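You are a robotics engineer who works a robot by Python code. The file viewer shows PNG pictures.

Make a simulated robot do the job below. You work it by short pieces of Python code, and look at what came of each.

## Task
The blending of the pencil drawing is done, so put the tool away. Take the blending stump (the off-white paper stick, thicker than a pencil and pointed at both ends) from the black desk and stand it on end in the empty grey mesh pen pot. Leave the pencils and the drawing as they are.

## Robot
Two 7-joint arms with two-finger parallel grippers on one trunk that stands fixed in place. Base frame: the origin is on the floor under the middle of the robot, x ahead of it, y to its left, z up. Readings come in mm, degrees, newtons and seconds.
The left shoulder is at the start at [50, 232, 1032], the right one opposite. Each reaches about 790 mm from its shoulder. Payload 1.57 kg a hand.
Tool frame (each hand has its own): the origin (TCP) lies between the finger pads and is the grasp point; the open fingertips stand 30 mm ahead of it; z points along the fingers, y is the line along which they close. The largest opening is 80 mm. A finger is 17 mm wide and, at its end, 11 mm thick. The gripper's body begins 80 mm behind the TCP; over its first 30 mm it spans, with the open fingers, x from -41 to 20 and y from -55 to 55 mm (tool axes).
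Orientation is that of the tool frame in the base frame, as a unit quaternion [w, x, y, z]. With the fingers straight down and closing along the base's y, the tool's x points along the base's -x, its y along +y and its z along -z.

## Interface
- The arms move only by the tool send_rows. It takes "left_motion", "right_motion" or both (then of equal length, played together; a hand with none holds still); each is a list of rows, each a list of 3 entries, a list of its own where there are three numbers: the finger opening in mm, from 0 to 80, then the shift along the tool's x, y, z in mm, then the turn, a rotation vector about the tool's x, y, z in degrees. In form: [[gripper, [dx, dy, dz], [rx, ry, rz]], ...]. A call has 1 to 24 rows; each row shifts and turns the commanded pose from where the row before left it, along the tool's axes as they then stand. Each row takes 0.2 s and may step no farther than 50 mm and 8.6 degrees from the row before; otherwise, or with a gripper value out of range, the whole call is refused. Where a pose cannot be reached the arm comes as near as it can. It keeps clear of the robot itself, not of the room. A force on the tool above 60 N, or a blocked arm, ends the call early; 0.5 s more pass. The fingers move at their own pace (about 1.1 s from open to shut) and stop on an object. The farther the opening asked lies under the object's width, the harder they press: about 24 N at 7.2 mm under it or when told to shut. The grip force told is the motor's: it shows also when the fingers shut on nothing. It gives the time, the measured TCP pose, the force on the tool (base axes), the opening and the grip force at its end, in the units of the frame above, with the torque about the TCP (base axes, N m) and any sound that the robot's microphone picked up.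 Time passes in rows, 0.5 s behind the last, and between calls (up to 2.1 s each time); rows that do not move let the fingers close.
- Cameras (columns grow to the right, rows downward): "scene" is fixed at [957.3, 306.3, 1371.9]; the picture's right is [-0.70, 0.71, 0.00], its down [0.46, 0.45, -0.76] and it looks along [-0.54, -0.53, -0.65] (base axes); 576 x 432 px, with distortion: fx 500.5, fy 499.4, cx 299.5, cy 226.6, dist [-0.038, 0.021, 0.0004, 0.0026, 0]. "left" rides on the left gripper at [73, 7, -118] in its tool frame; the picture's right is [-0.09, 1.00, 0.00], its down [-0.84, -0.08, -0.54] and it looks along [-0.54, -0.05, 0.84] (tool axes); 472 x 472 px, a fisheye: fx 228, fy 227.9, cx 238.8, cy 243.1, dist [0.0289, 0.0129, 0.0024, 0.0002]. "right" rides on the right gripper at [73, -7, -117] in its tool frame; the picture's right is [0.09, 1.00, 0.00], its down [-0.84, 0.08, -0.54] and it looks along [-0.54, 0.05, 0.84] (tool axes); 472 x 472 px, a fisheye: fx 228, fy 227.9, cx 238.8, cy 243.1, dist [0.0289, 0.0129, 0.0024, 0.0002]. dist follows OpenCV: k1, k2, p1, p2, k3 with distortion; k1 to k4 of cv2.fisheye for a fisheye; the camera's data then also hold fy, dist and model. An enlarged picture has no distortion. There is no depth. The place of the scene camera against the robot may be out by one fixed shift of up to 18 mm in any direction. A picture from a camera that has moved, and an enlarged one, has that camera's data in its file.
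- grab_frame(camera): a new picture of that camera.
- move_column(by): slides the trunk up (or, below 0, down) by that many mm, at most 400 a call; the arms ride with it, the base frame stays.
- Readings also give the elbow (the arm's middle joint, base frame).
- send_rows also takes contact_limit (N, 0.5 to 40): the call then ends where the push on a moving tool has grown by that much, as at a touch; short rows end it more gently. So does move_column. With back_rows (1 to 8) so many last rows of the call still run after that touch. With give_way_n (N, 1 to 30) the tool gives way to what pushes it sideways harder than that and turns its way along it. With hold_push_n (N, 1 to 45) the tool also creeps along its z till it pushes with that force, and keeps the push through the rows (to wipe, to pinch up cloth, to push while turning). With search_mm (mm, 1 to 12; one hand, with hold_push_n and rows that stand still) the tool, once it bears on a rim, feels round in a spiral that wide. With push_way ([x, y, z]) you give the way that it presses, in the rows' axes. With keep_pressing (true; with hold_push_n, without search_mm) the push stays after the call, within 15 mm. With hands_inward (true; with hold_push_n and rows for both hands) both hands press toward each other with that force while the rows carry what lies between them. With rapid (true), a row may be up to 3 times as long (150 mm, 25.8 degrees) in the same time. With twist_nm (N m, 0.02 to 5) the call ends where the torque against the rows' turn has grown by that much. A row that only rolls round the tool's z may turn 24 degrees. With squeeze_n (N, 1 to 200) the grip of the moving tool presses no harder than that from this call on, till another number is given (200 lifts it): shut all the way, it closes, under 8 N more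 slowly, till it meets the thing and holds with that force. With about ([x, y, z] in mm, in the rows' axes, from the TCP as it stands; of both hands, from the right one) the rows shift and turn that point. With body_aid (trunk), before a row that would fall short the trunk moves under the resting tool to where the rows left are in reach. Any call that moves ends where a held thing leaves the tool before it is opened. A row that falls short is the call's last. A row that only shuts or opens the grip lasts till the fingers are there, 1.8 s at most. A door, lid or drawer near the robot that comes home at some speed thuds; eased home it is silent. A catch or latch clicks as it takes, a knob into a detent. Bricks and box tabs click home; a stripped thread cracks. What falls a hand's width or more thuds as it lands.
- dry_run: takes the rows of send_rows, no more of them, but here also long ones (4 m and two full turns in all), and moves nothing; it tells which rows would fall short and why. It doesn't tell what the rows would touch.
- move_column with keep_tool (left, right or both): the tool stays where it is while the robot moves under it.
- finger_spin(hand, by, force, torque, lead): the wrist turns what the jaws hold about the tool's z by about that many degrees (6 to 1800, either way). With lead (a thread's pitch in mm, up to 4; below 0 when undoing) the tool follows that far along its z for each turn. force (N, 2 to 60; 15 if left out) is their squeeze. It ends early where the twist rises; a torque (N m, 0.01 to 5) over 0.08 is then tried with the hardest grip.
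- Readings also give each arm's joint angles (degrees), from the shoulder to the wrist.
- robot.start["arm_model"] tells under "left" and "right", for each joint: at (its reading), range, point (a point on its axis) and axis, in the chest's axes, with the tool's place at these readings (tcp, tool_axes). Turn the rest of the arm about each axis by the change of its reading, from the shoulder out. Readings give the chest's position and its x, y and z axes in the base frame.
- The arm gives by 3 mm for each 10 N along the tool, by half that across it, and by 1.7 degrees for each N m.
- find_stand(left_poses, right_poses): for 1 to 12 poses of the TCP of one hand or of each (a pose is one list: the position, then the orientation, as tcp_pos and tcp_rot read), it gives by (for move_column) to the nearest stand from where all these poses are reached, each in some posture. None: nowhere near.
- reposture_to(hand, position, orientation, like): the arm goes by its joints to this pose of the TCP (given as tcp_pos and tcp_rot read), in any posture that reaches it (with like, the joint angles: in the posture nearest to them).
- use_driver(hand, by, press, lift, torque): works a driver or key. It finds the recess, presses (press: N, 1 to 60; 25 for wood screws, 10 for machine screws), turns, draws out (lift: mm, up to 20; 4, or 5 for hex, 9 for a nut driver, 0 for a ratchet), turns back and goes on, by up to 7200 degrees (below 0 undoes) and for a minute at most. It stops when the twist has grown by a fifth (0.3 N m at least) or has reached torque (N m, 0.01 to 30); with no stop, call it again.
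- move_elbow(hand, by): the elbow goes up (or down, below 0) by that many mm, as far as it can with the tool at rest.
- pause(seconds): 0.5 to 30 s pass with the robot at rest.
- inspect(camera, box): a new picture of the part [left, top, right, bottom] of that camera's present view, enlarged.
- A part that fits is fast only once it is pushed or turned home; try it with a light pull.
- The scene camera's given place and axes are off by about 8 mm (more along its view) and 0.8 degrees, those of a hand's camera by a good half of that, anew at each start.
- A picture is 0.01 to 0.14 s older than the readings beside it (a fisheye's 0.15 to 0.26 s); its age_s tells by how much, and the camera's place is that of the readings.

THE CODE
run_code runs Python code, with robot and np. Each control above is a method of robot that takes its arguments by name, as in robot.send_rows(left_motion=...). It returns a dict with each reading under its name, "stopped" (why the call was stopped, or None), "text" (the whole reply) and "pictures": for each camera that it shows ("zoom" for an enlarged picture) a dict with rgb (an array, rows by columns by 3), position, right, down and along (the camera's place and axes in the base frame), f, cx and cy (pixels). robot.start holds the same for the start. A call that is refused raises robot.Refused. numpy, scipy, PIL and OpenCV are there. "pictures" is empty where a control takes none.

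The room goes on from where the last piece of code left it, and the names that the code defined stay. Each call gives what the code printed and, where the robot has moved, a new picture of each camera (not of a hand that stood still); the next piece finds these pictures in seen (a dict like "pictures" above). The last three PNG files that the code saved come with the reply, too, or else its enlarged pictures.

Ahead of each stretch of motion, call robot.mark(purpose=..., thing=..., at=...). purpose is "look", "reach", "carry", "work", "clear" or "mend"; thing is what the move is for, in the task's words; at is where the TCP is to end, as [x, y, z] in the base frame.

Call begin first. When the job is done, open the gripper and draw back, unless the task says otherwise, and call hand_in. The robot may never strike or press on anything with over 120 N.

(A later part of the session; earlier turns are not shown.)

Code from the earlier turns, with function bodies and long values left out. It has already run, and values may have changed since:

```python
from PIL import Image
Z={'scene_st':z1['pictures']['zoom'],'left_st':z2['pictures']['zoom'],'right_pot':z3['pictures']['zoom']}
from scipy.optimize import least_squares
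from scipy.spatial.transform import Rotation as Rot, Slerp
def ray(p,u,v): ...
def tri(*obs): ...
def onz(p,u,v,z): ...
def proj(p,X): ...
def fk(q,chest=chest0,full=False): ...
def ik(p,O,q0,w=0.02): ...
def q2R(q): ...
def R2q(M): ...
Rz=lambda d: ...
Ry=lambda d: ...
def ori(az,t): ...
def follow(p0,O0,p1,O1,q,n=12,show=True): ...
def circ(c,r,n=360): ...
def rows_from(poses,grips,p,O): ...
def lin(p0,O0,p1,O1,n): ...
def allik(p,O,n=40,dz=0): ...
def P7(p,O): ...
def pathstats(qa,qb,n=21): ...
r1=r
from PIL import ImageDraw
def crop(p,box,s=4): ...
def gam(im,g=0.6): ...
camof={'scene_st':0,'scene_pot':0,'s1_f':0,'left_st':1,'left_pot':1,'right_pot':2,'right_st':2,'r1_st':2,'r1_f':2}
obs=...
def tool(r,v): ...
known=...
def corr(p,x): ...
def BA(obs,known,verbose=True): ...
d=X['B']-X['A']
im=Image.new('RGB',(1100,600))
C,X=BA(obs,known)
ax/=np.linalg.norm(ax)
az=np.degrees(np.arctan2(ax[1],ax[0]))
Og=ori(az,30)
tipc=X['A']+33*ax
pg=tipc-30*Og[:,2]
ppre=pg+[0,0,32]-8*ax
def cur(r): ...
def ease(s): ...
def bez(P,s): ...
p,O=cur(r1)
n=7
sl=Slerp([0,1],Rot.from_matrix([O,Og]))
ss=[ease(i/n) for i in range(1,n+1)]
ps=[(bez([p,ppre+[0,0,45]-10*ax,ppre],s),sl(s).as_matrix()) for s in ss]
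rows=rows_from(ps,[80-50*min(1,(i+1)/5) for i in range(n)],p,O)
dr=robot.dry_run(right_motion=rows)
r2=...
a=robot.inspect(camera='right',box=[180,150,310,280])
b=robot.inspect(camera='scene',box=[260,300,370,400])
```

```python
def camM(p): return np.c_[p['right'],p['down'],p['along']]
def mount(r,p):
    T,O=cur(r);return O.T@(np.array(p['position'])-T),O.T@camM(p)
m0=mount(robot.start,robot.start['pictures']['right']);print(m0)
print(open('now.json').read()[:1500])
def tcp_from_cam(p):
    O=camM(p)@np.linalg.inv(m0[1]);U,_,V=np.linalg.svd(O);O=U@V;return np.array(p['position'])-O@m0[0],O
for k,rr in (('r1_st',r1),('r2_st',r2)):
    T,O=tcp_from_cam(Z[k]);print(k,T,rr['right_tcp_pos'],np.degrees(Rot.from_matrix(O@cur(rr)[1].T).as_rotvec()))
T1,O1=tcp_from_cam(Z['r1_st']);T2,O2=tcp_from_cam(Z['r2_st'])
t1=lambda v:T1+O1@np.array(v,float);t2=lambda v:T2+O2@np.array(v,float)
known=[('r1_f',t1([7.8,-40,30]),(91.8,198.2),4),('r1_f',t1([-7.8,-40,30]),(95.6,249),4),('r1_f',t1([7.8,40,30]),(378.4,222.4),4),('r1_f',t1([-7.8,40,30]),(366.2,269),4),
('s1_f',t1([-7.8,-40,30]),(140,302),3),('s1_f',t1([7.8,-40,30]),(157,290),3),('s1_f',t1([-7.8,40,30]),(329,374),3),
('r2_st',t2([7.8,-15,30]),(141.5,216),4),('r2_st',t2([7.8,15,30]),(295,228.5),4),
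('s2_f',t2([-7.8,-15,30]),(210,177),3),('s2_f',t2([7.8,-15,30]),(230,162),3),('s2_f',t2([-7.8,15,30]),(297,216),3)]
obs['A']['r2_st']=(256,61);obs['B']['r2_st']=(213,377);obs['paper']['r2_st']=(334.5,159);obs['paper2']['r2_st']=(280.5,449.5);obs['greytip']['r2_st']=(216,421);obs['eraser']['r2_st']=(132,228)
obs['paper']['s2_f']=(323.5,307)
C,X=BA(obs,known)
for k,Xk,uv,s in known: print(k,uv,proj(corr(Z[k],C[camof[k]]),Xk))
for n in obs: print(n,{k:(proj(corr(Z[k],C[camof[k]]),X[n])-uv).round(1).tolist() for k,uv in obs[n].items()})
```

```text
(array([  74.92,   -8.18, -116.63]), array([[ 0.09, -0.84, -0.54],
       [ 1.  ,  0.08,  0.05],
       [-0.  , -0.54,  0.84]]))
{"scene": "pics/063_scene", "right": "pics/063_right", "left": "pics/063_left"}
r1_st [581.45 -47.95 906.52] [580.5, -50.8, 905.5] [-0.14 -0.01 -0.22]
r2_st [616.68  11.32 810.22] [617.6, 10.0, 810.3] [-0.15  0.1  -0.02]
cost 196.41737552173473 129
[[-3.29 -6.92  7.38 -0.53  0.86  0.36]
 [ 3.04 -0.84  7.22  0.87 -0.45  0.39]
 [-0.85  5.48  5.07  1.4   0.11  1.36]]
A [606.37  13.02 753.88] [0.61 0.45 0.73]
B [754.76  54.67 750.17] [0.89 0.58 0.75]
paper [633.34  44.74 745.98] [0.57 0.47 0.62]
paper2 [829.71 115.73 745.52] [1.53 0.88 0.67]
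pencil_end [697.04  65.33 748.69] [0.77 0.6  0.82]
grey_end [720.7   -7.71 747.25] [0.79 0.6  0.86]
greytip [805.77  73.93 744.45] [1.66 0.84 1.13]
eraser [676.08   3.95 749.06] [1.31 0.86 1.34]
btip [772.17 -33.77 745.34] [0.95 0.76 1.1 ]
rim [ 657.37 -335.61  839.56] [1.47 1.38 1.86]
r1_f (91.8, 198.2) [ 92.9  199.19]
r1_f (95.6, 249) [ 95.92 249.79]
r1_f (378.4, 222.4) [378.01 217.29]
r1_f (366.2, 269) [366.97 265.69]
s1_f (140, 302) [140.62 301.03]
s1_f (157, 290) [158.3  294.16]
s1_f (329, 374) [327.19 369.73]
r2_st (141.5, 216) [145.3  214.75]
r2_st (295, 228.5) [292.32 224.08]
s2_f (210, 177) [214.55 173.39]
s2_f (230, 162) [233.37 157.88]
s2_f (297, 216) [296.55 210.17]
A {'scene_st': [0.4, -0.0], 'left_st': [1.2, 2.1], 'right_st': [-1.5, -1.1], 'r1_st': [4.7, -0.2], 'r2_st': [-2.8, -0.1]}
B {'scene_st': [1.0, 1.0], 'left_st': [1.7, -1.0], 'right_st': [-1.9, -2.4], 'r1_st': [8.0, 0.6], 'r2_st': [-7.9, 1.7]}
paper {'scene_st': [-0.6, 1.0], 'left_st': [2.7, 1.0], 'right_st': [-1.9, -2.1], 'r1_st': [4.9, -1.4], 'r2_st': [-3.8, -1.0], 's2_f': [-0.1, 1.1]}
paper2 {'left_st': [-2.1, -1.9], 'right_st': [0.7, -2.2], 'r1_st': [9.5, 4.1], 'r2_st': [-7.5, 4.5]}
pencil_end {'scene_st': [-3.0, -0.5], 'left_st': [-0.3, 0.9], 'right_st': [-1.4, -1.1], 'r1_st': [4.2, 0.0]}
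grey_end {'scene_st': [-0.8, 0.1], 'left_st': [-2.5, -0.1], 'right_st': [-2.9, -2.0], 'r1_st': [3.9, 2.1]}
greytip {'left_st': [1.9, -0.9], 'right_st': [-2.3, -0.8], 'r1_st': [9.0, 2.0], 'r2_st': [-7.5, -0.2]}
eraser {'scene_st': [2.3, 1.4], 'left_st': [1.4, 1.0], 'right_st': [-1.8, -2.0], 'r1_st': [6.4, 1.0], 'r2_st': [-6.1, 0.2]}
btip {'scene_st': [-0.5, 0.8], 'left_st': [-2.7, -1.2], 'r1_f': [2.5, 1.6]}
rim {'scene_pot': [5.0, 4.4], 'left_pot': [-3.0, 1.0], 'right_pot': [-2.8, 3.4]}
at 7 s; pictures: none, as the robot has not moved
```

```python
spec=np.array([73,-7,-117.]);Mspec=None
# stations: the hand's pose by the readings; its true pose = that plus a small offset
Ms=[cur(rr)[1].T@camM(pp) for rr,pp in ((robot.start,Z['right_st']),(r1,Z['r1_st']),(r2,Z['r2_st']))]
Mspec=Rot.from_matrix(Ms).mean().as_matrix()
ST=[cur(robot.start),cur(r1),cur(r2)]
stof={'right_pot':0,'right_st':0,'r1_st':1,'r1_f':1,'r2_st':2}
kn=[('r1_f',1,[7.8,-40,30],(91.8,198.2),4),('r1_f',1,[-7.8,-40,30],(95.6,249),4),('r1_f',1,[7.8,40,30],(378.4,222.4),4),('r1_f',1,[-7.8,40,30],(366.2,269),4),
('s1_f',1,[-7.8,-40,30],(140,302),2.5),('s1_f',1,[7.8,-40,30],(157,290),3),('s1_f',1,[-7.8,40,30],(329,374),2.5),
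('r2_st',2,[7.8,-15,30],(141.5,216),4),('r2_st',2,[7.8,15,30],(295,228.5),4),
('s2_f',2,[-7.8,-15,30],(210,177),2.5),('s2_f',2,[7.8,-15,30],(230,162),3),('s2_f',2,[-7.8,15,30],(297,216),2.5)]
def build(x):
    ns=len(ST);C=x[:18].reshape(3,6);D=x[18:18+6*ns].reshape(ns,6)
    H=[(T+d[:3],Rot.from_rotvec(np.radians(d[3:])).as_matrix()@O) for (T,O),d in zip(ST,D)]
    cz={}
    for k in camof:
        p=Z[k]
        if camof[k]==2:
            T,O=H[stof[k]];p=dict(p);p['position']=T+O@spec;p['right'],p['down'],p['along']=(O@Mspec).T
        cz[k]=corr(p,C[camof[k]])
    return C,D,H,cz,x[18+6*ns:].reshape(-1,3)
def BA2(verbose=True):
    names=list(obs);X0=np.array([tri(*[(Z[k],*uv) for k,uv in obs[n].items()])[0] for n in names]);ns=len(ST)
    sig=np.array([[8,8,11,.55,.55,.55],[4,4,5,.45,.45,.45],[3,3,4,.35,.35,.35]])
    def f(x):
        C,D,H,cz,X=build(x);res=[(C/sig).ravel(),(D/[2.5,2.5,2,.3,.3,.3]).ravel()]
        for n,Xi in zip(names,X):
            for k,uv in obs[n].items(): res.append((proj(cz[k],Xi)-uv)/(4 if n in('rim','eraser','B') else 1.3))
        for k,s,v,uv,sg in kn: res.append((proj(cz[k],H[s][0]+H[s][1]@np.array(v))-uv)/sg)
        res.append([(X[names.index('paper'),2]-X[names.index('paper2'),2])/0.3])
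        return np.concatenate(res)
    s=least_squares(f,np.r_[np.zeros(18+6*ns),X0.ravel()]);cov=np.linalg.inv(s.jac.T@s.jac)
    C,D,H,cz,X=build(s.x);X=dict(zip(names,X));o=18+6*ns
    if verbose:
        print('cost',s.cost,len(s.fun),len(s.x));print(C);print(D)
        sm=np.random.default_rng(1).multivariate_normal(s.x,cov,200)
        def rel(x,i):
            _,_,Hh,_,Xx=build(x);return Xx[i]-(Hh[-1][0]+30*Hh[-1][1][:,2])
        for i,n in enumerate(names): print(n,X[n],'from tip centre',rel(s.x,i),np.std([rel(x,i) for x in sm],0) if n in('A','paper','rim') else '')
    return C,D,H,cz,X
C,D,H,cz,X=BA2()
for k,s,v,uv,sg in kn: print(k,uv,proj(cz[k],H[s][0]+H[s][1]@np.array(v)))
for n in obs: print(n,{k:(proj(cz[k],X[n])-uv).round(1).tolist() for k,uv in obs[n].items()})
d=X['B']-X['A'];print(np.linalg.norm(d),np.degrees(np.arctan2(d[1],d[0])),H[2][1])
```

```text
cost 22.5656883137656 147 66
[[ 3.25 -2.43 16.9  -0.18  0.26  0.35]
 [-0.44 -1.85  3.59  0.61 -0.21 -0.06]
 [-1.27 -0.5   2.66 -0.05  0.22  0.22]]
[[ 0.27 -1.06 -0.6  -0.15  0.11 -0.18]
 [ 0.4   2.17  0.67  0.22 -0.06  0.77]
 [ 0.28 -0.6   0.91 -0.13 -0.03 -0.54]]
A [606.19  10.49 755.77] from tip centre [-26.23  -2.58 -29.47] [0.58 0.45 0.67]
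B [753.24  53.92 755.6 ] from tip centre [120.82  40.84 -29.64] 
paper [632.7   42.18 749.03] from tip centre [  0.27  29.1  -36.2 ] [0.54 0.48 0.57]
paper2 [830.91 117.3  749.05] from tip centre [198.49 104.22 -36.18] 
pencil_end [695.57  64.57 752.57] from tip centre [ 63.14  51.49 -32.67] 
grey_end [719.96  -7.34 752.3 ] from tip centre [ 87.53 -20.41 -32.94] 
greytip [802.46  73.12 751.91] from tip centre [170.03  60.04 -33.33] 
eraser [675.66   2.41 752.84] from tip centre [ 43.23 -10.67 -32.39] 
btip [770.88 -31.99 752.33] from tip centre [138.46 -45.07 -32.9 ] 
rim [ 659.3  -334.68  843.88] from tip centre [  26.88 -347.75   58.64] [1.81 2.23 2.34]
r1_f (91.8, 198.2) [ 93.84 198.39]
r1_f (95.6, 249) [ 96.12 248.06]
r1_f (378.4, 222.4) [376.78 221.87]
r1_f (366.2, 269) [364.71 269.05]
s1_f (140, 302) [141.42 303.03]
s1_f (157, 290) [159.24 296.2 ]
s1_f (329, 374) [331.5  369.23]
r2_st (141.5, 216) [145.73 215.99]
r2_st (295, 228.5) [291.64 228.1 ]
s2_f (210, 177) [209.89 176.9 ]
s2_f (230, 162) [229.83 161.62]
s2_f (297, 216) [292.39 215.02]
A {'scene_st': [0.4, -0.0], 'left_st': [0.1, 0.7], 'right_st': [-0.4, 0.4], 'r1_st': [0.5, -0.4], 'r2_st': [-0.3, 0.0]}
B {'scene_st': [0.5, 0.4], 'left_st': [0.8, -0.6], 'right_st': [-0.6, -0.8], 'r1_st': [0.9, -0.8], 'r2_st': [-1.7, 1.5]}
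paper {'scene_st': [-0.3, -0.1], 'left_st': [0.6, 0.3], 'right_st': [-0.2, -0.0], 'r1_st': [-0.4, -0.5], 'r2_st': [0.3, 0.2], 's2_f': [0.2, -0.3]}
paper2 {'left_st': [0.3, -0.4], 'right_st': [-0.6, -0.3], 'r1_st': [0.4, 0.7], 'r2_st': [-0.3, -0.1]}
pencil_end {'scene_st': [-0.5, 0.2], 'left_st': [-0.1, -0.4], 'right_st': [1.2, 0.4], 'r1_st': [-0.4, -0.4]}
grey_end {'scene_st': [-0.1, 0.4], 'left_st': [-0.9, -0.1], 'right_st': [0.2, -0.9], 'r1_st': [0.3, 0.7]}
greytip {'left_st': [0.1, -0.2], 'right_st': [-0.2, 0.5], 'r1_st': [1.4, 0.2], 'r2_st': [-1.0, -0.3]}
eraser {'scene_st': [1.6, 0.6], 'left_st': [0.6, 0.5], 'right_st': [-0.6, -0.7], 'r1_st': [0.8, -0.4], 'r2_st': [-1.6, 0.7]}
btip {'scene_st': [0.0, 0.2], 'left_st': [-0.3, -0.2], 'r1_f': [0.1, 0.3]}
rim {'scene_pot': [0.4, 0.2], 'left_pot': [-0.1, 0.2], 'right_pot': [-0.2, 0.2]}
153.3262728204983 16.451050822103618 [[-0.84 -0.26  0.48]
 [-0.23  0.97  0.12]
 [-0.5  -0.01 -0.87]]
at 7 s; pictures: none, as the robot has not moved
```

```python
ax=X['B']-X['A'];ax[2]=0;ax/=np.linalg.norm(ax);az=np.degrees(np.arctan2(ax[1],ax[0]))
Og=ori(az,30)
tipc=X['A']+33*ax;tipc[2]=X['paper'][2]+1.5+4.0
pg=tipc-30*Og[:,2]
p,O=H[2];print(p,pg,pg-p)
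sl=Slerp([0,1],Rot.from_matrix([O,Og]))
ss=[0.2,0.45,0.7,0.9,1.0]
ps=[(bez([p,pg+[0,0,18],pg],s),sl(min(1,s*1.4)).as_matrix()) for s in ss]
rows=rows_from(ps,[30]*len(ps),p,O)
dr=robot.dry_run(right_motion=rows);print(dr['text'])
if 'every row is in reach' in dr['text']:
    robot.mark(purpose='reach',thing='blending stump',at=[float(x) for x in pg])
    r3=robot.send_rows(right_motion=rows,contact_limit=4);print(r3['text'])
    a=robot.inspect(camera='right',box=[180,160,310,290]);Z['r3_st']=a['pictures']['zoom']
    b=robot.inspect(camera='scene',box=[260,310,370,410]);Z['s3_f']=b['pictures']['zoom']
    gam(crop(Z['r3_st'],(0,0,472,472),2),0.7).save('a.png');gam(crop(Z['s3_f'],(0,0,576,435),2),0.7).save('b.png')
```

```text
[617.88   9.4  811.21] [623.45  15.59 780.51] [  5.58   6.19 -30.7 ]
every row is in reach
t: 8.9
left_tcp_pos: [454.1, 106.2, 1068.0]
left_tcp_rot: [0.0, -0.001, 1.0, 0.0]
left_wrist_force: [0.5, 0.2, 0.4]
left_wrist_torque: [-0.01, 0.0, -0.03]
left_width: 80.0
left_grip_force: 0.0
left_joint angles: [114.9, 20.5, -79.9, 73.3, -71.5, 113.9, -121.2]
left_elbow: [303.2, 317.8, 1155.6]
right_tcp_pos: [623.2, 15.1, 780.8]
right_tcp_rot: [0.256, -0.139, 0.956, 0.041]
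right_wrist_force: [0.0, -0.6, 0.5]
right_wrist_torque: [0.0, -0.01, -0.03]
right_width: 30.0
right_grip_force: 0.0
right_joint angles: [98.0, -0.3, -122.4, 58.8, 91.4, -44.5, 48.9]
right_elbow: [344.5, -209.7, 1064.1]
right joints allow a turn about the tool's z of: [120.0, -220.0]
trunk travel left (down, up): [-200.0, 243.0]
chest position: [1.2, -1.5, 1034.7]
chest axes: [[1.0, 0.0, 0.0], [0.0, 1.0, 0.0001], [0.0, -0.0001, 1.0]]
at 9 s; pictures: scene, right, a.png, b.png
```

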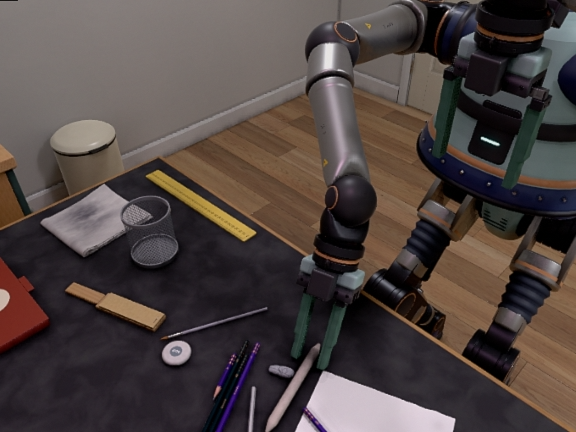

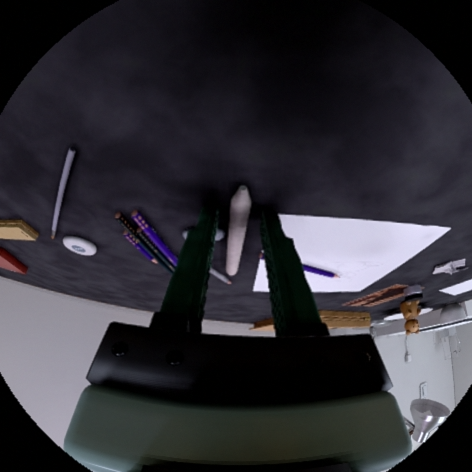

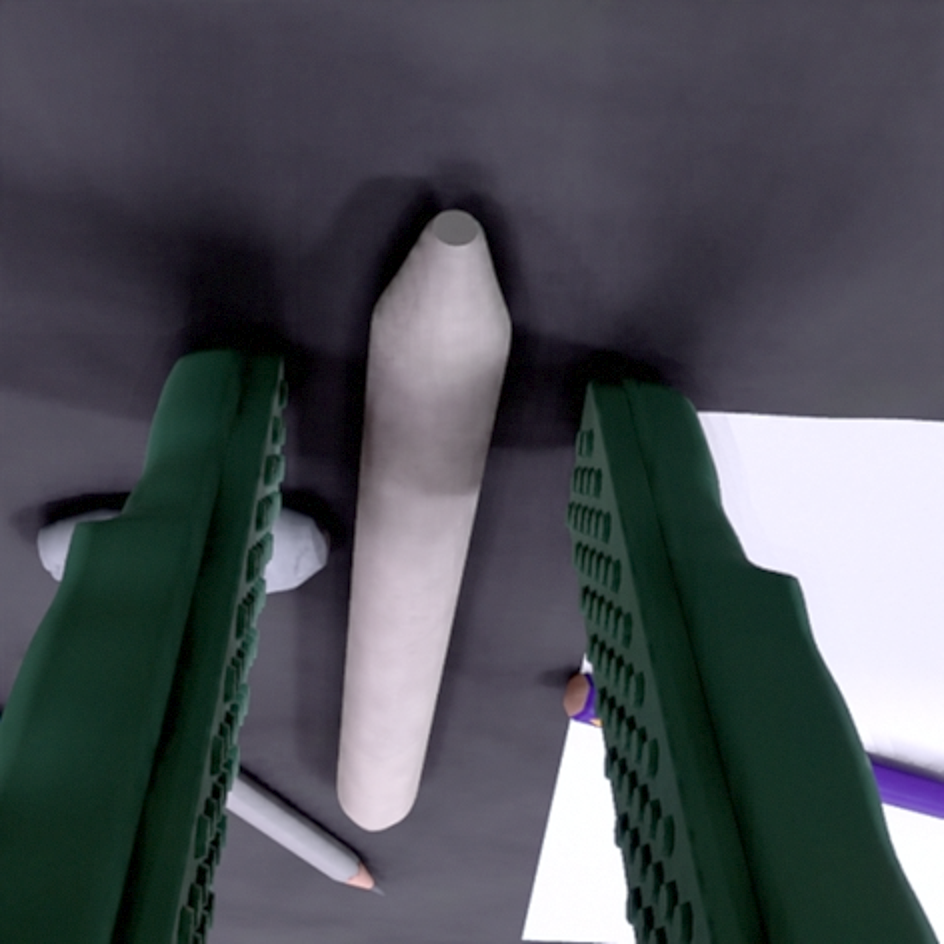

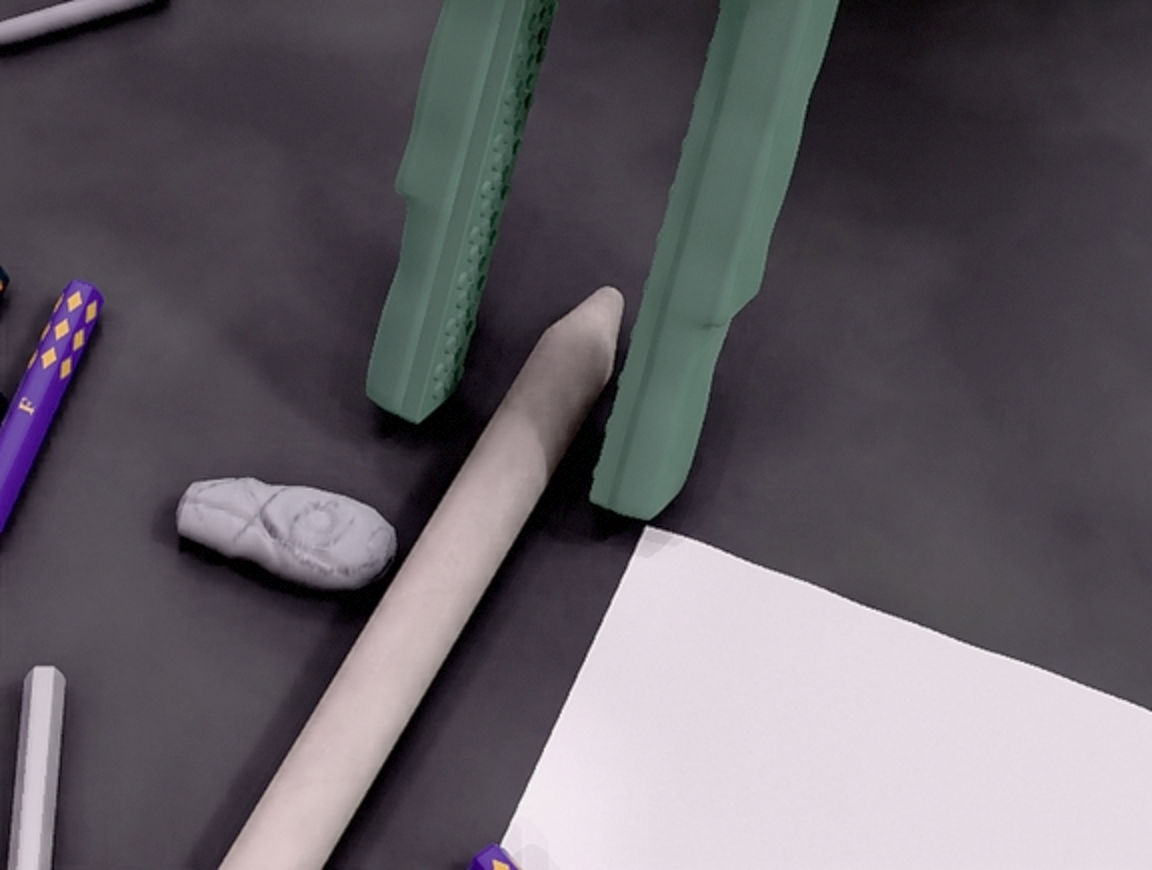

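```python
camof['r3_st']=2;camof['s3_f']=0;stof['r3_st']=3;ST=ST[:3]+[cur(r3)]
obs['A']['r3_st']=(227.5,114);obs['greytip']['r3_st']=(191.5,446.5);obs['paper2']['r3_st']=(261.5,469.5);obs['paper']['s3_f']=(323,263)
kn+= [('s3_f',3,[-7.8,-15,30],(208,212),2.5),('s3_f',3,[7.8,-15,30],(228,197),3),('s3_f',3,[-7.8,15,30],(295,251),2.5)]
C,D,H,cz,X=BA2()
T3,O3=H[3]
At=O3.T@(X['A']-T3);Bt=O3.T@(X['B']-T3);print('A,B in tool',At,Bt,'lowest corner over desk',(T3+O3@[7.8,0,30])[2]-X['paper'][2])
# pot: fit rim and foot circles in the three views
rimpts={'right_pot':[(114,327),(336,327),(225,414),(133,283),(318,284),(140,382),(310,382)],'scene_pot':[(137,152),(357,122),(250,69),(180,90),(320,76)],'left_pot':[(125,243),(283,283),(165,206),(230,314),(150,288)]}
for k in rimpts:
    im=gam(crop(Z[k],(0,0,Z[k]['rgb'].shape[1],Z[k]['rgb'].shape[0]),2),0.8);d=ImageDraw.Draw(im)
    for zz,rr,col in ((X['rim'][2],41.5,'red'),(X['rim'][2],37.5,'yellow'),(749,41.5,'cyan')):
        for u,v in proj(cz[k],circ([X['rim'][0],X['rim'][1],zz],rr,60))*2: d.ellipse([u-1.5,v-1.5,u+1.5,v+1.5],fill=col)
    im.save(k+'.png')
```

```text
cost 27.424767317915297 167 72
[[ 2.45 -2.22 17.77 -0.16  0.33  0.25]
 [-1.06 -2.05  3.77  0.62 -0.17 -0.13]
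 [-0.74 -0.64  2.94 -0.07  0.14  0.17]]
[[ 0.33 -0.8  -0.59 -0.12  0.09 -0.12]
 [ 0.19  2.01  0.58  0.23 -0.07  0.88]
 [ 0.   -0.9   1.02 -0.18 -0.06 -0.41]
 [ 0.44  0.51  0.05 -0.03  0.01 -0.33]]
A [605.83  10.23 755.96] from tip centre [-32.17  -9.77   1.09] [0.58 0.42 0.65]
B [752.67  53.96 755.7 ] from tip centre [114.68  33.95   0.83] 
paper [632.24  42.03 749.13] from tip centre [-5.75 22.03 -5.75] [0.5  0.41 0.58]
paper2 [830.16 117.36 749.14] from tip centre [192.17  97.36  -5.73] 
pencil_end [695.03  64.51 752.64] from tip centre [57.04 44.51 -2.23] 
grey_end [719.47  -7.24 752.44] from tip centre [ 81.48 -27.24  -2.44] 
greytip [801.72  73.23 752.09] from tip centre [163.73  53.23  -2.78] 
eraser [675.21   2.41 753.  ] from tip centre [ 37.22 -17.59  -1.87] 
btip [770.37 -31.77 752.48] from tip centre [132.37 -51.77  -2.39] 
rim [ 659.3  -334.05  843.94] from tip centre [  21.3  -354.05   89.07] [1.84 2.06 2.35]
A,B in tool [28.56 -0.33 12.24] [-103.96    0.36   89.12] lowest corner over desk 1.8443422051452671
at 9 s; pictures: right_pot.png, scene_pot.png, left_pot.png
```

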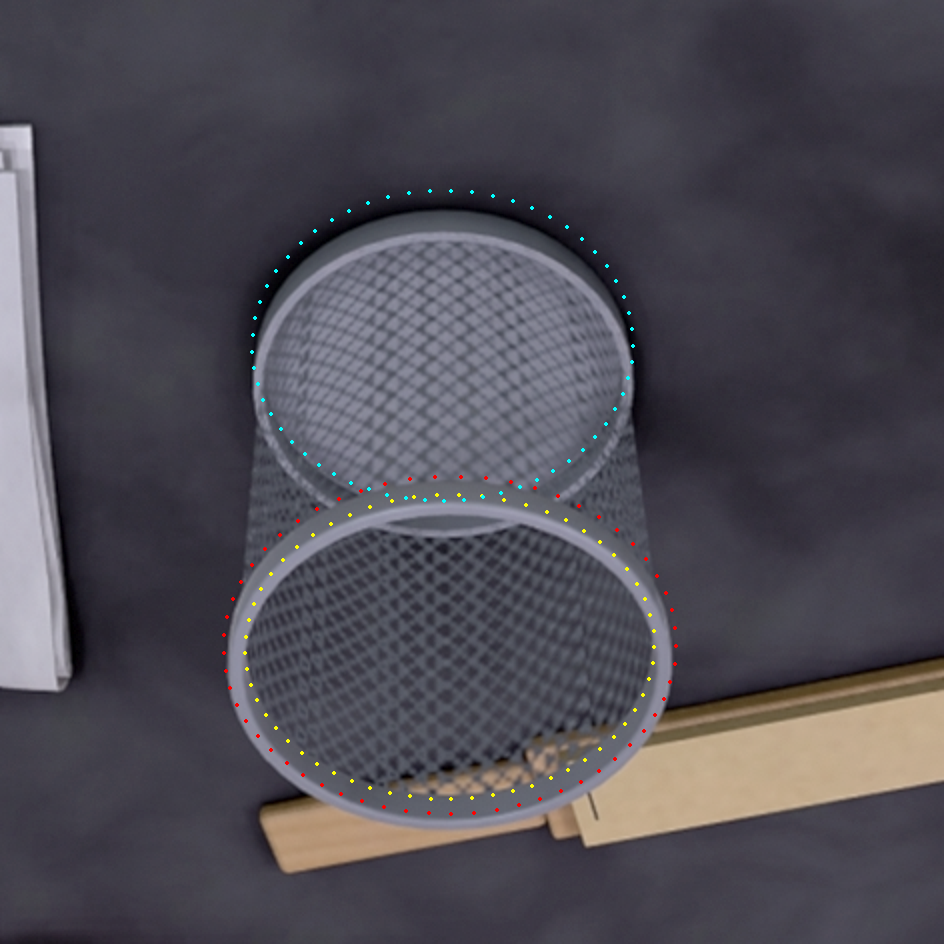

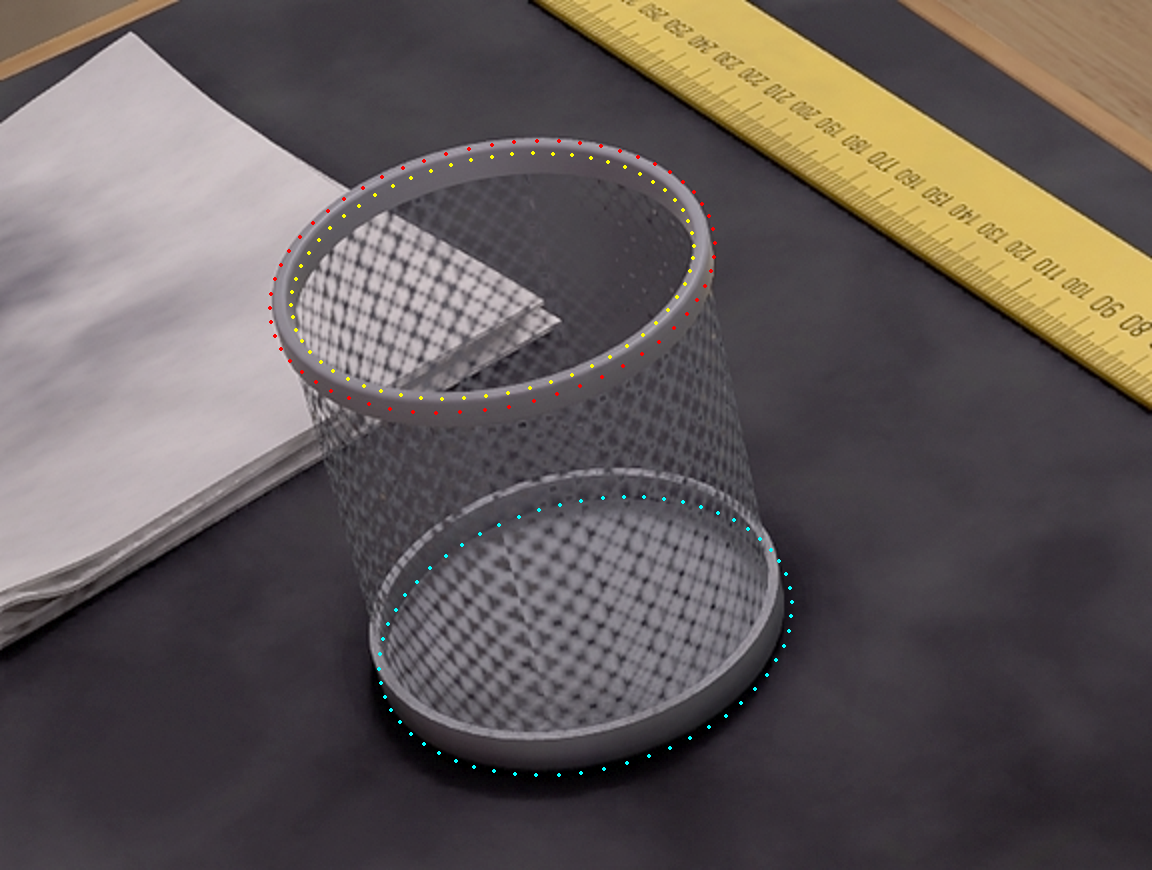

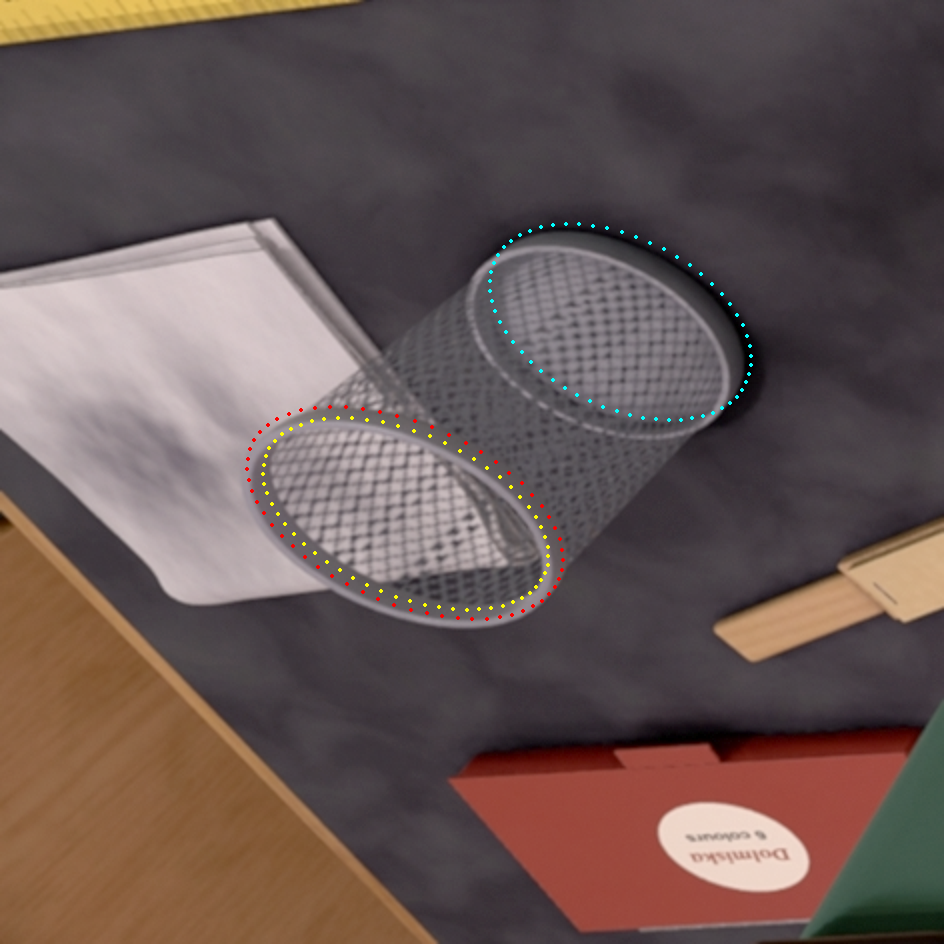

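```python
rimpts={'right_pot':[(235,660),(664,665),(450,508),(450,824)],'scene_pot':[(281,305),(704,245),(530,142),(450,396)],'left_pot':[(460,624),(345,423),(553,570)]}
def rimres(x,czz,rp):
    out=[]
    for k,pp in rp.items():
        c=proj(czz[k],circ(x[:3],x[3],1500))*2
        out+=[np.linalg.norm(c-uv,axis=1).min() for uv in pp]
    return np.array(out)
from scipy.optimize import minimize
s=minimize(lambda x:(rimres(x,cz,rimpts)**2).sum(),[660,-334,847,39],method='Nelder-Mead');pot=s.x;print(pot,rimres(pot,cz,rimpts))
def place_pose(yaw,lean,off,zB):
    Op=ori(az+yaw,30-(90-lean));h=np.array([Op[0,2],Op[1,2],0]);h/=np.linalg.norm(h)
    Bp=np.array([pot[0],pot[1],zB])+off*h
    return Bp-Op@Bt,Op,h
def trap(n,k):
    v=np.array([min(1,(i+0.7)/k,(n-i-0.3)/k) for i in range(n)]);return np.cumsum(v)/v.sum()
def carry(yaw):
    Pp,Op,h=place_pose(yaw,17,-2,pot[2]+22)
    sl=Slerp([0,1],Rot.from_matrix([O3,Op]))
    sp=trap(24,5);sr=np.r_[np.zeros(3),trap(21,3)]
    ps=[(bez([T3,T3+[0,0,170],Pp+[-15,130,35],Pp],a),sl(min(1,b)).as_matrix()) for a,b in zip(sp,sr)]
    return ps,Pp,Op,h
for yaw in (115,125,135):
    ps,Pp,Op,h=carry(yaw);rows=rows_from(ps,[0]*24,T3,O3)
    Pf,_,_=place_pose(yaw,17,-2,751)
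    print(yaw,'max step',max(np.linalg.norm(r_[1]) for r_ in rows).round(1),max(np.linalg.norm(r_[2]) for r_ in rows).round(2),Pp,h,robot.dry_run(right_motion=rows)['text'])
    ps2=ps[1::2]+lin(Pp,Op,Pf,Op,3)+lin(Pf,Op,Pf-90*Op[:,2]+[0,0,30],Op,3)
    print('   whole:',robot.dry_run(right_motion=rows_from(ps2,[0]*len(ps2),T3,O3))['text'])
ps,Pp,Op,h=carry(125);q=np.array(r3['right_joint angles'])
for p_,O_ in ps:
    q,e=ik(p_,O_,q);print(p_.round(0),'B',(p_+O_@Bt).round(0),'wrist',(p_-210*O_[:,2]).round(0),q.round(0),round(e,1))
```

```text
[ 660.24 -333.27  847.08   39.15] [4.26 4.48 4.89 2.92 4.19 6.32 2.77 0.26 0.98 0.45 1.91]
115 max step 26.0 7.02 [ 669.28 -342.96 1005.17] [ 0.66 -0.75  0.  ] every row is in reach
   whole: every row is in reach
125 max step 25.9 7.43 [ 670.83 -341.24 1005.17] [ 0.78 -0.62  0.  ] every row is in reach
   whole: every row is in reach
135 max step 25.8 7.85 [ 672.05 -339.28 1005.17] [ 0.88 -0.48  0.  ] every row is in reach
   whole: every row is in reach
[624.  16. 785.] B [753.  54. 759.] wrist [523. -15. 966.] [  98.   -0. -122.   59.   92.  -45.   49.] 0.0
[624.  15. 793.] B [753.  54. 768.] wrist [523. -16. 975.] [  99.    0. -122.   59.   92.  -46.   48.] 0.0
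[624.  14. 807.] B [753.  52. 782.] wrist [523. -17. 989.] [ 101.    1. -121.   60.   93.  -47.   48.] 0.0
[624.  10. 825.] B [752.  51. 799.] wrist [ 525.  -19. 1008.] [ 103.    1. -120.   60.   95.  -49.   44.] 0.0
[625.   3. 847.] B [751.  50. 818.] wrist [ 529.  -23. 1032.] [ 104.    2. -118.   59.   97.  -53.   37.] 0.0
[627.  -7. 869.] B [747.  48. 834.] wrist [ 536.  -28. 1057.] [ 106.    3. -116.   57.  100.  -58.   27.] 0.0
[629. -20. 890.] B [742.  44. 848.] wrist [ 542.  -34. 1080.] [ 107.    3. -115.   55.  102.  -63.   17.] 0.0
[631. -35. 909.] B [737.  36. 860.] wrist [ 548.  -42. 1102.] [ 109.    3. -114.   52.  103.  -67.    7.] 0.0
[633. -52. 926.] B [731.  25. 870.] wrist [ 554.  -52. 1121.] [ 110.    3. -113.   49.  104.  -71.   -3.] 0.0
[636. -71. 942.] B [725.  10. 878.] wrist [ 559.  -63. 1138.] [ 111.    3. -113.   47.  104.  -75.  -13.] 0.0
[639. -92. 957.] B [718.  -8. 884.] wrist [ 564.  -75. 1153.] [ 112.    4. -113.   44.  104.  -78.  -23.] 0.0
[ 642. -114.  970.] B [712. -29. 889.] wrist [ 568.  -89. 1165.] [ 113.    4. -113.   43.  103.  -80.  -32.] 0.0
[ 645. -137.  981.] B [705. -52. 892.] wrist [ 571. -103. 1175.] [ 114.    5. -114.   41.  102.  -82.  -41.] 0.0
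[ 648. -161.  991.] B [698. -78. 894.] wrist [ 574. -118. 1183.] [ 115.    6. -115.   41.  101.  -83.  -50.] 0.0
[ 651. -185.  999.] B [ 692. -106.  895.] wrist [ 575. -135. 1188.] [ 115.    8. -116.   41.  100.  -83.  -59.] 0.0
[ 654. -210. 1005.] B [ 686. -135.  894.] wrist [ 576. -152. 1191.] [ 116.   10. -117.   42.   98.  -83.  -67.] 0.0
[ 658. -234. 1009.] B [ 680. -167.  892.] wrist [ 576. -169. 1191.] [ 117.   12. -118.   43.   96.  -82.  -75.] 0.0
[ 661. -259. 1012.] B [ 675. -199.  890.] wrist [ 575. -187. 1190.] [ 117.   15. -119.   45.   94.  -81.  -82.] 0.0
[ 664. -282. 1013.] B [ 671. -232.  886.] wrist [ 573. -205. 1186.] [ 118.   17. -121.   47.   92.  -79.  -89.] 0.0
[ 666. -304. 1012.] B [ 667. -263.  881.] wrist [ 571. -222. 1180.] [ 119.   20. -122.   50.   90.  -76.  -96.] 0.0
[ 668. -320. 1010.] B [ 663. -291.  876.] wrist [ 567. -235. 1173.] [ 119.   23. -123.   53.   88.  -74. -101.] 0.0
[ 670. -331. 1008.] B [ 660. -312.  872.] wrist [ 563. -244. 1166.] [ 120.   25. -124.   56.   86.  -72. -106.] 0.0
[ 670. -338. 1006.] B [ 659. -326.  870.] wrist [ 560. -250. 1161.] [ 120.   26. -125.   58.   84.  -70. -109.] 0.0
[ 671. -341. 1005.] B [ 659. -332.  869.] wrist [ 559. -252. 1159.] [ 120.   26. -125.   58.   84.  -69. -110.] 0.0
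at 9 s; pictures: scene
```

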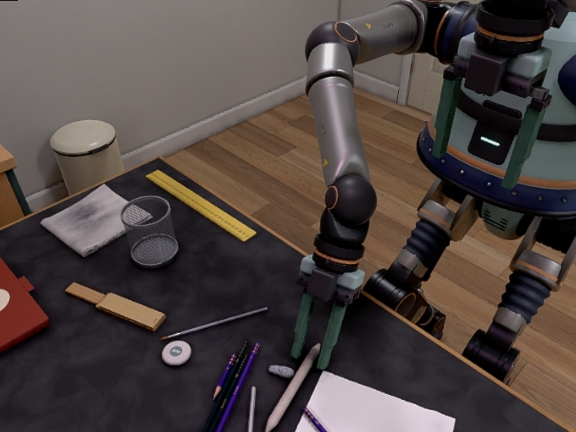

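```python
robot.mark(purpose='reach',thing='blending stump',at=[float(x) for x in T3])
r4=robot.send_rows(right_motion=[[0,[0,0,0],[0,0,0]]],squeeze_n=18)
print({k:r4[k] for k in ('stopped','t','right_tcp_pos','right_width','right_grip_force','right_wrist_force')})
if r4['stopped'] is None and 9.5<r4['right_width']<15.5 and r4['right_grip_force']>8:
    ps,Pp,Op,h=carry(125);rows=rows_from(ps,[0]*24,T3,O3)
    robot.mark(purpose='carry',thing='blending stump',at=[float(x) for x in Pp])
    r5=robot.send_rows(right_motion=rows);print(r5['text'])
```

```text
{'stopped': None, 't': 10.1, 'right_tcp_pos': [623.2, 15.1, 780.6], 'right_width': 12.4, 'right_grip_force': 17.8, 'right_wrist_force': [0.1, -0.2, 0.8]}
t: 15.3
left_tcp_pos: [454.0, 106.3, 1068.1]
left_tcp_rot: [0.0, -0.001, 1.0, 0.0]
left_wrist_force: [0.0, 0.3, -0.3]
left_wrist_torque: [0.01, 0.03, 0.01]
left_width: 80.0
left_grip_force: 0.1
left_joint angles: [115.0, 20.5, -79.9, 73.1, -71.5, 114.0, -121.2]
left_elbow: [303.2, 317.8, 1155.6]
right_tcp_pos: [670.5, -339.2, 1005.7]
right_tcp_rot: [0.119, 0.879, -0.303, 0.348]
right_wrist_force: [-0.2, 0.5, 0.3]
right_wrist_torque: [0.02, 0.01, 0.0]
right_width: 12.4
right_grip_force: 17.4
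right_joint angles: [118.4, 27.7, -121.2, 59.1, 80.2, -70.9, -110.5]
right_elbow: [292.7, -352.9, 1151.0]
right joints allow a turn about the tool's z of: [280.0, -60.0]
trunk travel left (down, up): [-200.0, 243.0]
chest position: [1.1, -1.5, 1034.2]
chest axes: [[1.0, 0.0, 0.0002], [0.0, 1.0, 0.0001], [-0.0002, -0.0001, 1.0]]
at 15 s; pictures: scene, right
```

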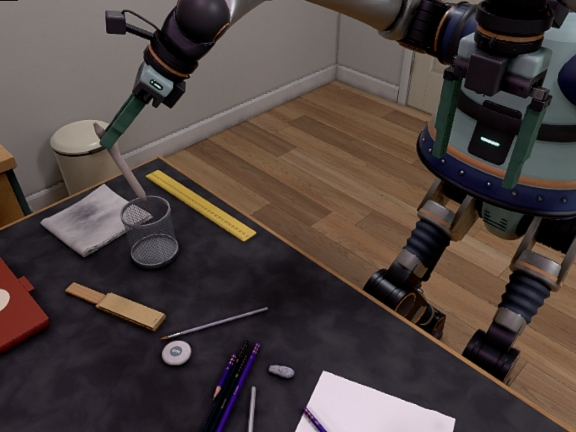

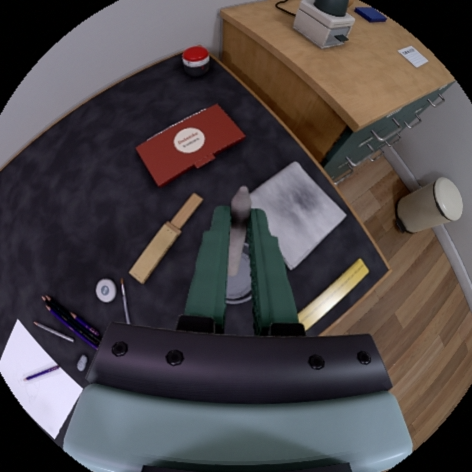

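```python
a=robot.inspect(camera='right',box=[180,180,310,310]);Z['r5_st']=a['pictures']['zoom']
b=robot.inspect(camera='scene',box=[70,110,220,275]);Z['s5_f']=b['pictures']['zoom']
camof['r5_st']=2;camof['s5_f']=0;stof['r5_st']=4;ST=ST[:4]+[cur(r5)]
C,D,H,cz,X=BA2(False);T5,O5=H[4]
print('B',T5+O5@Bt,'A',T5+O5@At,'pot',pot)
for k in ('r5_st','s5_f'):
    im=gam(crop(Z[k],(0,0,Z[k]['rgb'].shape[1],Z[k]['rgb'].shape[0]),2),0.8);d=ImageDraw.Draw(im)
    for u,v in proj(cz[k],circ(pot[:3],pot[3],60))*2: d.ellipse([u-1.5,v-1.5,u+1.5,v+1.5],fill='red')
    for v3 in (At,Bt,[7.8,6.2,30],[-7.8,6.2,30],[7.8,-6.2,30],[-7.8,-6.2,30]):
        u,v=proj(cz[k],T5+O5@np.array(v3))*2;d.ellipse([u-2,v-2,u+2,v+2],fill='yellow');print(k,v3,round(u),round(v))
    im.save(k+'.png')
```

```text
B [ 658.71 -330.16  869.57] A [ 693.7  -356.93 1016.31] pot [ 660.24 -333.27  847.08   39.15]
r5_st [28.56 -0.33 12.24] 457 71
r5_st [-103.96    0.36   89.12] 371 675
r5_st [7.8, 6.2, 30] 497 219
r5_st [-7.8, 6.2, 30] 480 355
r5_st [7.8, -6.2, 30] 373 208
r5_st [-7.8, -6.2, 30] 362 345
s5_f [28.56 -0.33 12.24] 297 60
s5_f [-103.96    0.36   89.12] 573 475
s5_f [7.8, 6.2, 30] 339 135
s5_f [-7.8, 6.2, 30] 390 165
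s5_f [7.8, -6.2, 30] 331 157
s5_f [-7.8, -6.2, 30] 383 188
at 15 s; pictures: r5_st.png, s5_f.png
```

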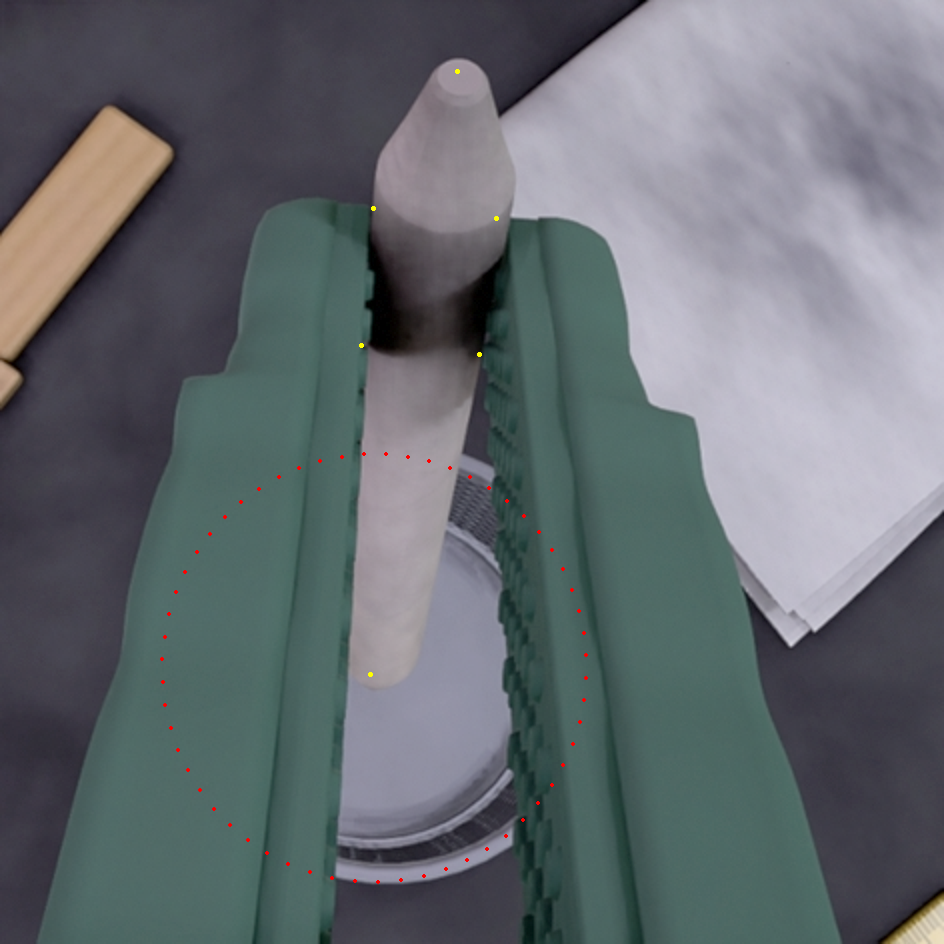

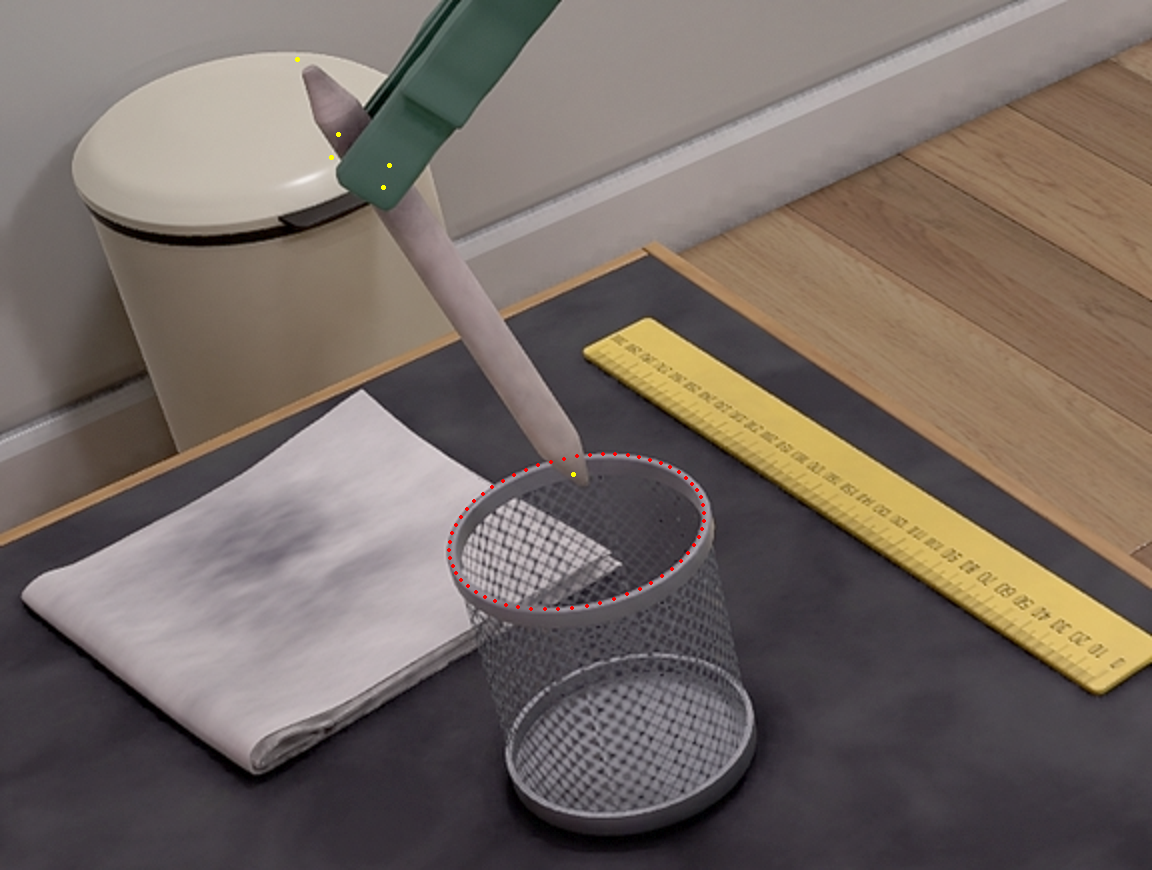

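```python
T5,O5=cur(r5);Bz=(T5+O5@Bt)[2]
P1=T5+2.5*h+[0,0,759-Bz]
n=8;ps=[(T5+(P1-T5)*s,O5) for s in trap(n,3)]
rows=rows_from(ps,[0]*n,T5,O5)
dr=robot.dry_run(right_motion=rows);print(dr['text'])
K=('stopped','t','right_tcp_pos','right_tcp_rot','right_width','right_grip_force','right_wrist_force','right_wrist_torque')
if 'every row is in reach' in dr['text']:
    robot.mark(purpose='carry',thing='blending stump',at=[float(x) for x in P1-[0,0,7]])
    r6=robot.send_rows(right_motion=rows);print({k:r6[k] for k in K})
    if r6['stopped'] is None and np.linalg.norm(r6['right_wrist_force'])<2:
        ps=[(P1-[0,0,1.3*(i+1)],O5) for i in range(9)]
        r7=robot.send_rows(right_motion=rows_from(ps,[0]*9,P1,O5),contact_limit=2);print(r7['text'])
        T7,O7=cur(r7);print('B',T7+O7@Bt)
    a=robot.inspect(camera='right',box=[180,180,310,310]);Z['r7_st']=a['pictures']['zoom']
    b=robot.inspect(camera='scene',box=[90,155,210,280]);Z['s7_f']=b['pictures']['zoom']
    gam(crop(Z['r7_st'],(0,0,472,472),2),0.8).save('a.png');gam(crop(Z['s7_f'],(0,0,576,435),2),0.8).save('b.png')
```

```text
every row is in reach
{'stopped': None, 't': 17.2, 'right_tcp_pos': [674.0, -342.6, 895.9], 'right_tcp_rot': [0.12, 0.879, -0.303, 0.348], 'right_width': 12.4, 'right_grip_force': 16.9, 'right_wrist_force': [0.3, 0.8, 0.1], 'right_wrist_torque': [0.0, 0.01, 0.03]}
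t: 18.7
left_tcp_pos: [454.1, 106.5, 1068.1]
left_tcp_rot: [0.0, -0.001, 1.0, 0.0]
left_wrist_force: [0.3, 0.0, -0.5]
left_wrist_torque: [0.0, 0.0, 0.0]
left_width: 80.0
left_grip_force: 0.0
left_joint angles: [115.0, 20.5, -79.9, 73.1, -71.5, 114.0, -121.2]
left_elbow: [303.2, 317.8, 1155.6]
right_tcp_pos: [673.9, -340.0, 891.6]
right_tcp_rot: [0.119, 0.88, -0.303, 0.347]
right_wrist_force: [0.3, 0.2, 0.4]
right_wrist_torque: [0.01, -0.02, -0.01]
right_width: 12.4
right_grip_force: 18.0
right_joint angles: [108.0, 29.9, -122.9, 64.6, 70.9, -63.2, -98.8]
right_elbow: [304.6, -361.5, 1104.9]
right joints allow a turn about the tool's z of: [280.0, -70.0]
trunk travel left (down, up): [-202.0, 241.0]
chest position: [1.2, -1.4, 1034.2]
chest axes: [[1.0, 0.0, 0.0], [0.0, 1.0, 0.0], [0.0, 0.0, 1.0]]
stopped in row 5 (right hand): the force on the tool changed by as much as was asked; the commanded pose now lies on the row's line, as far along as the tool got
B [ 661.77 -330.85  755.51]
at 19 s; pictures: scene, right, a.png, b.png
```

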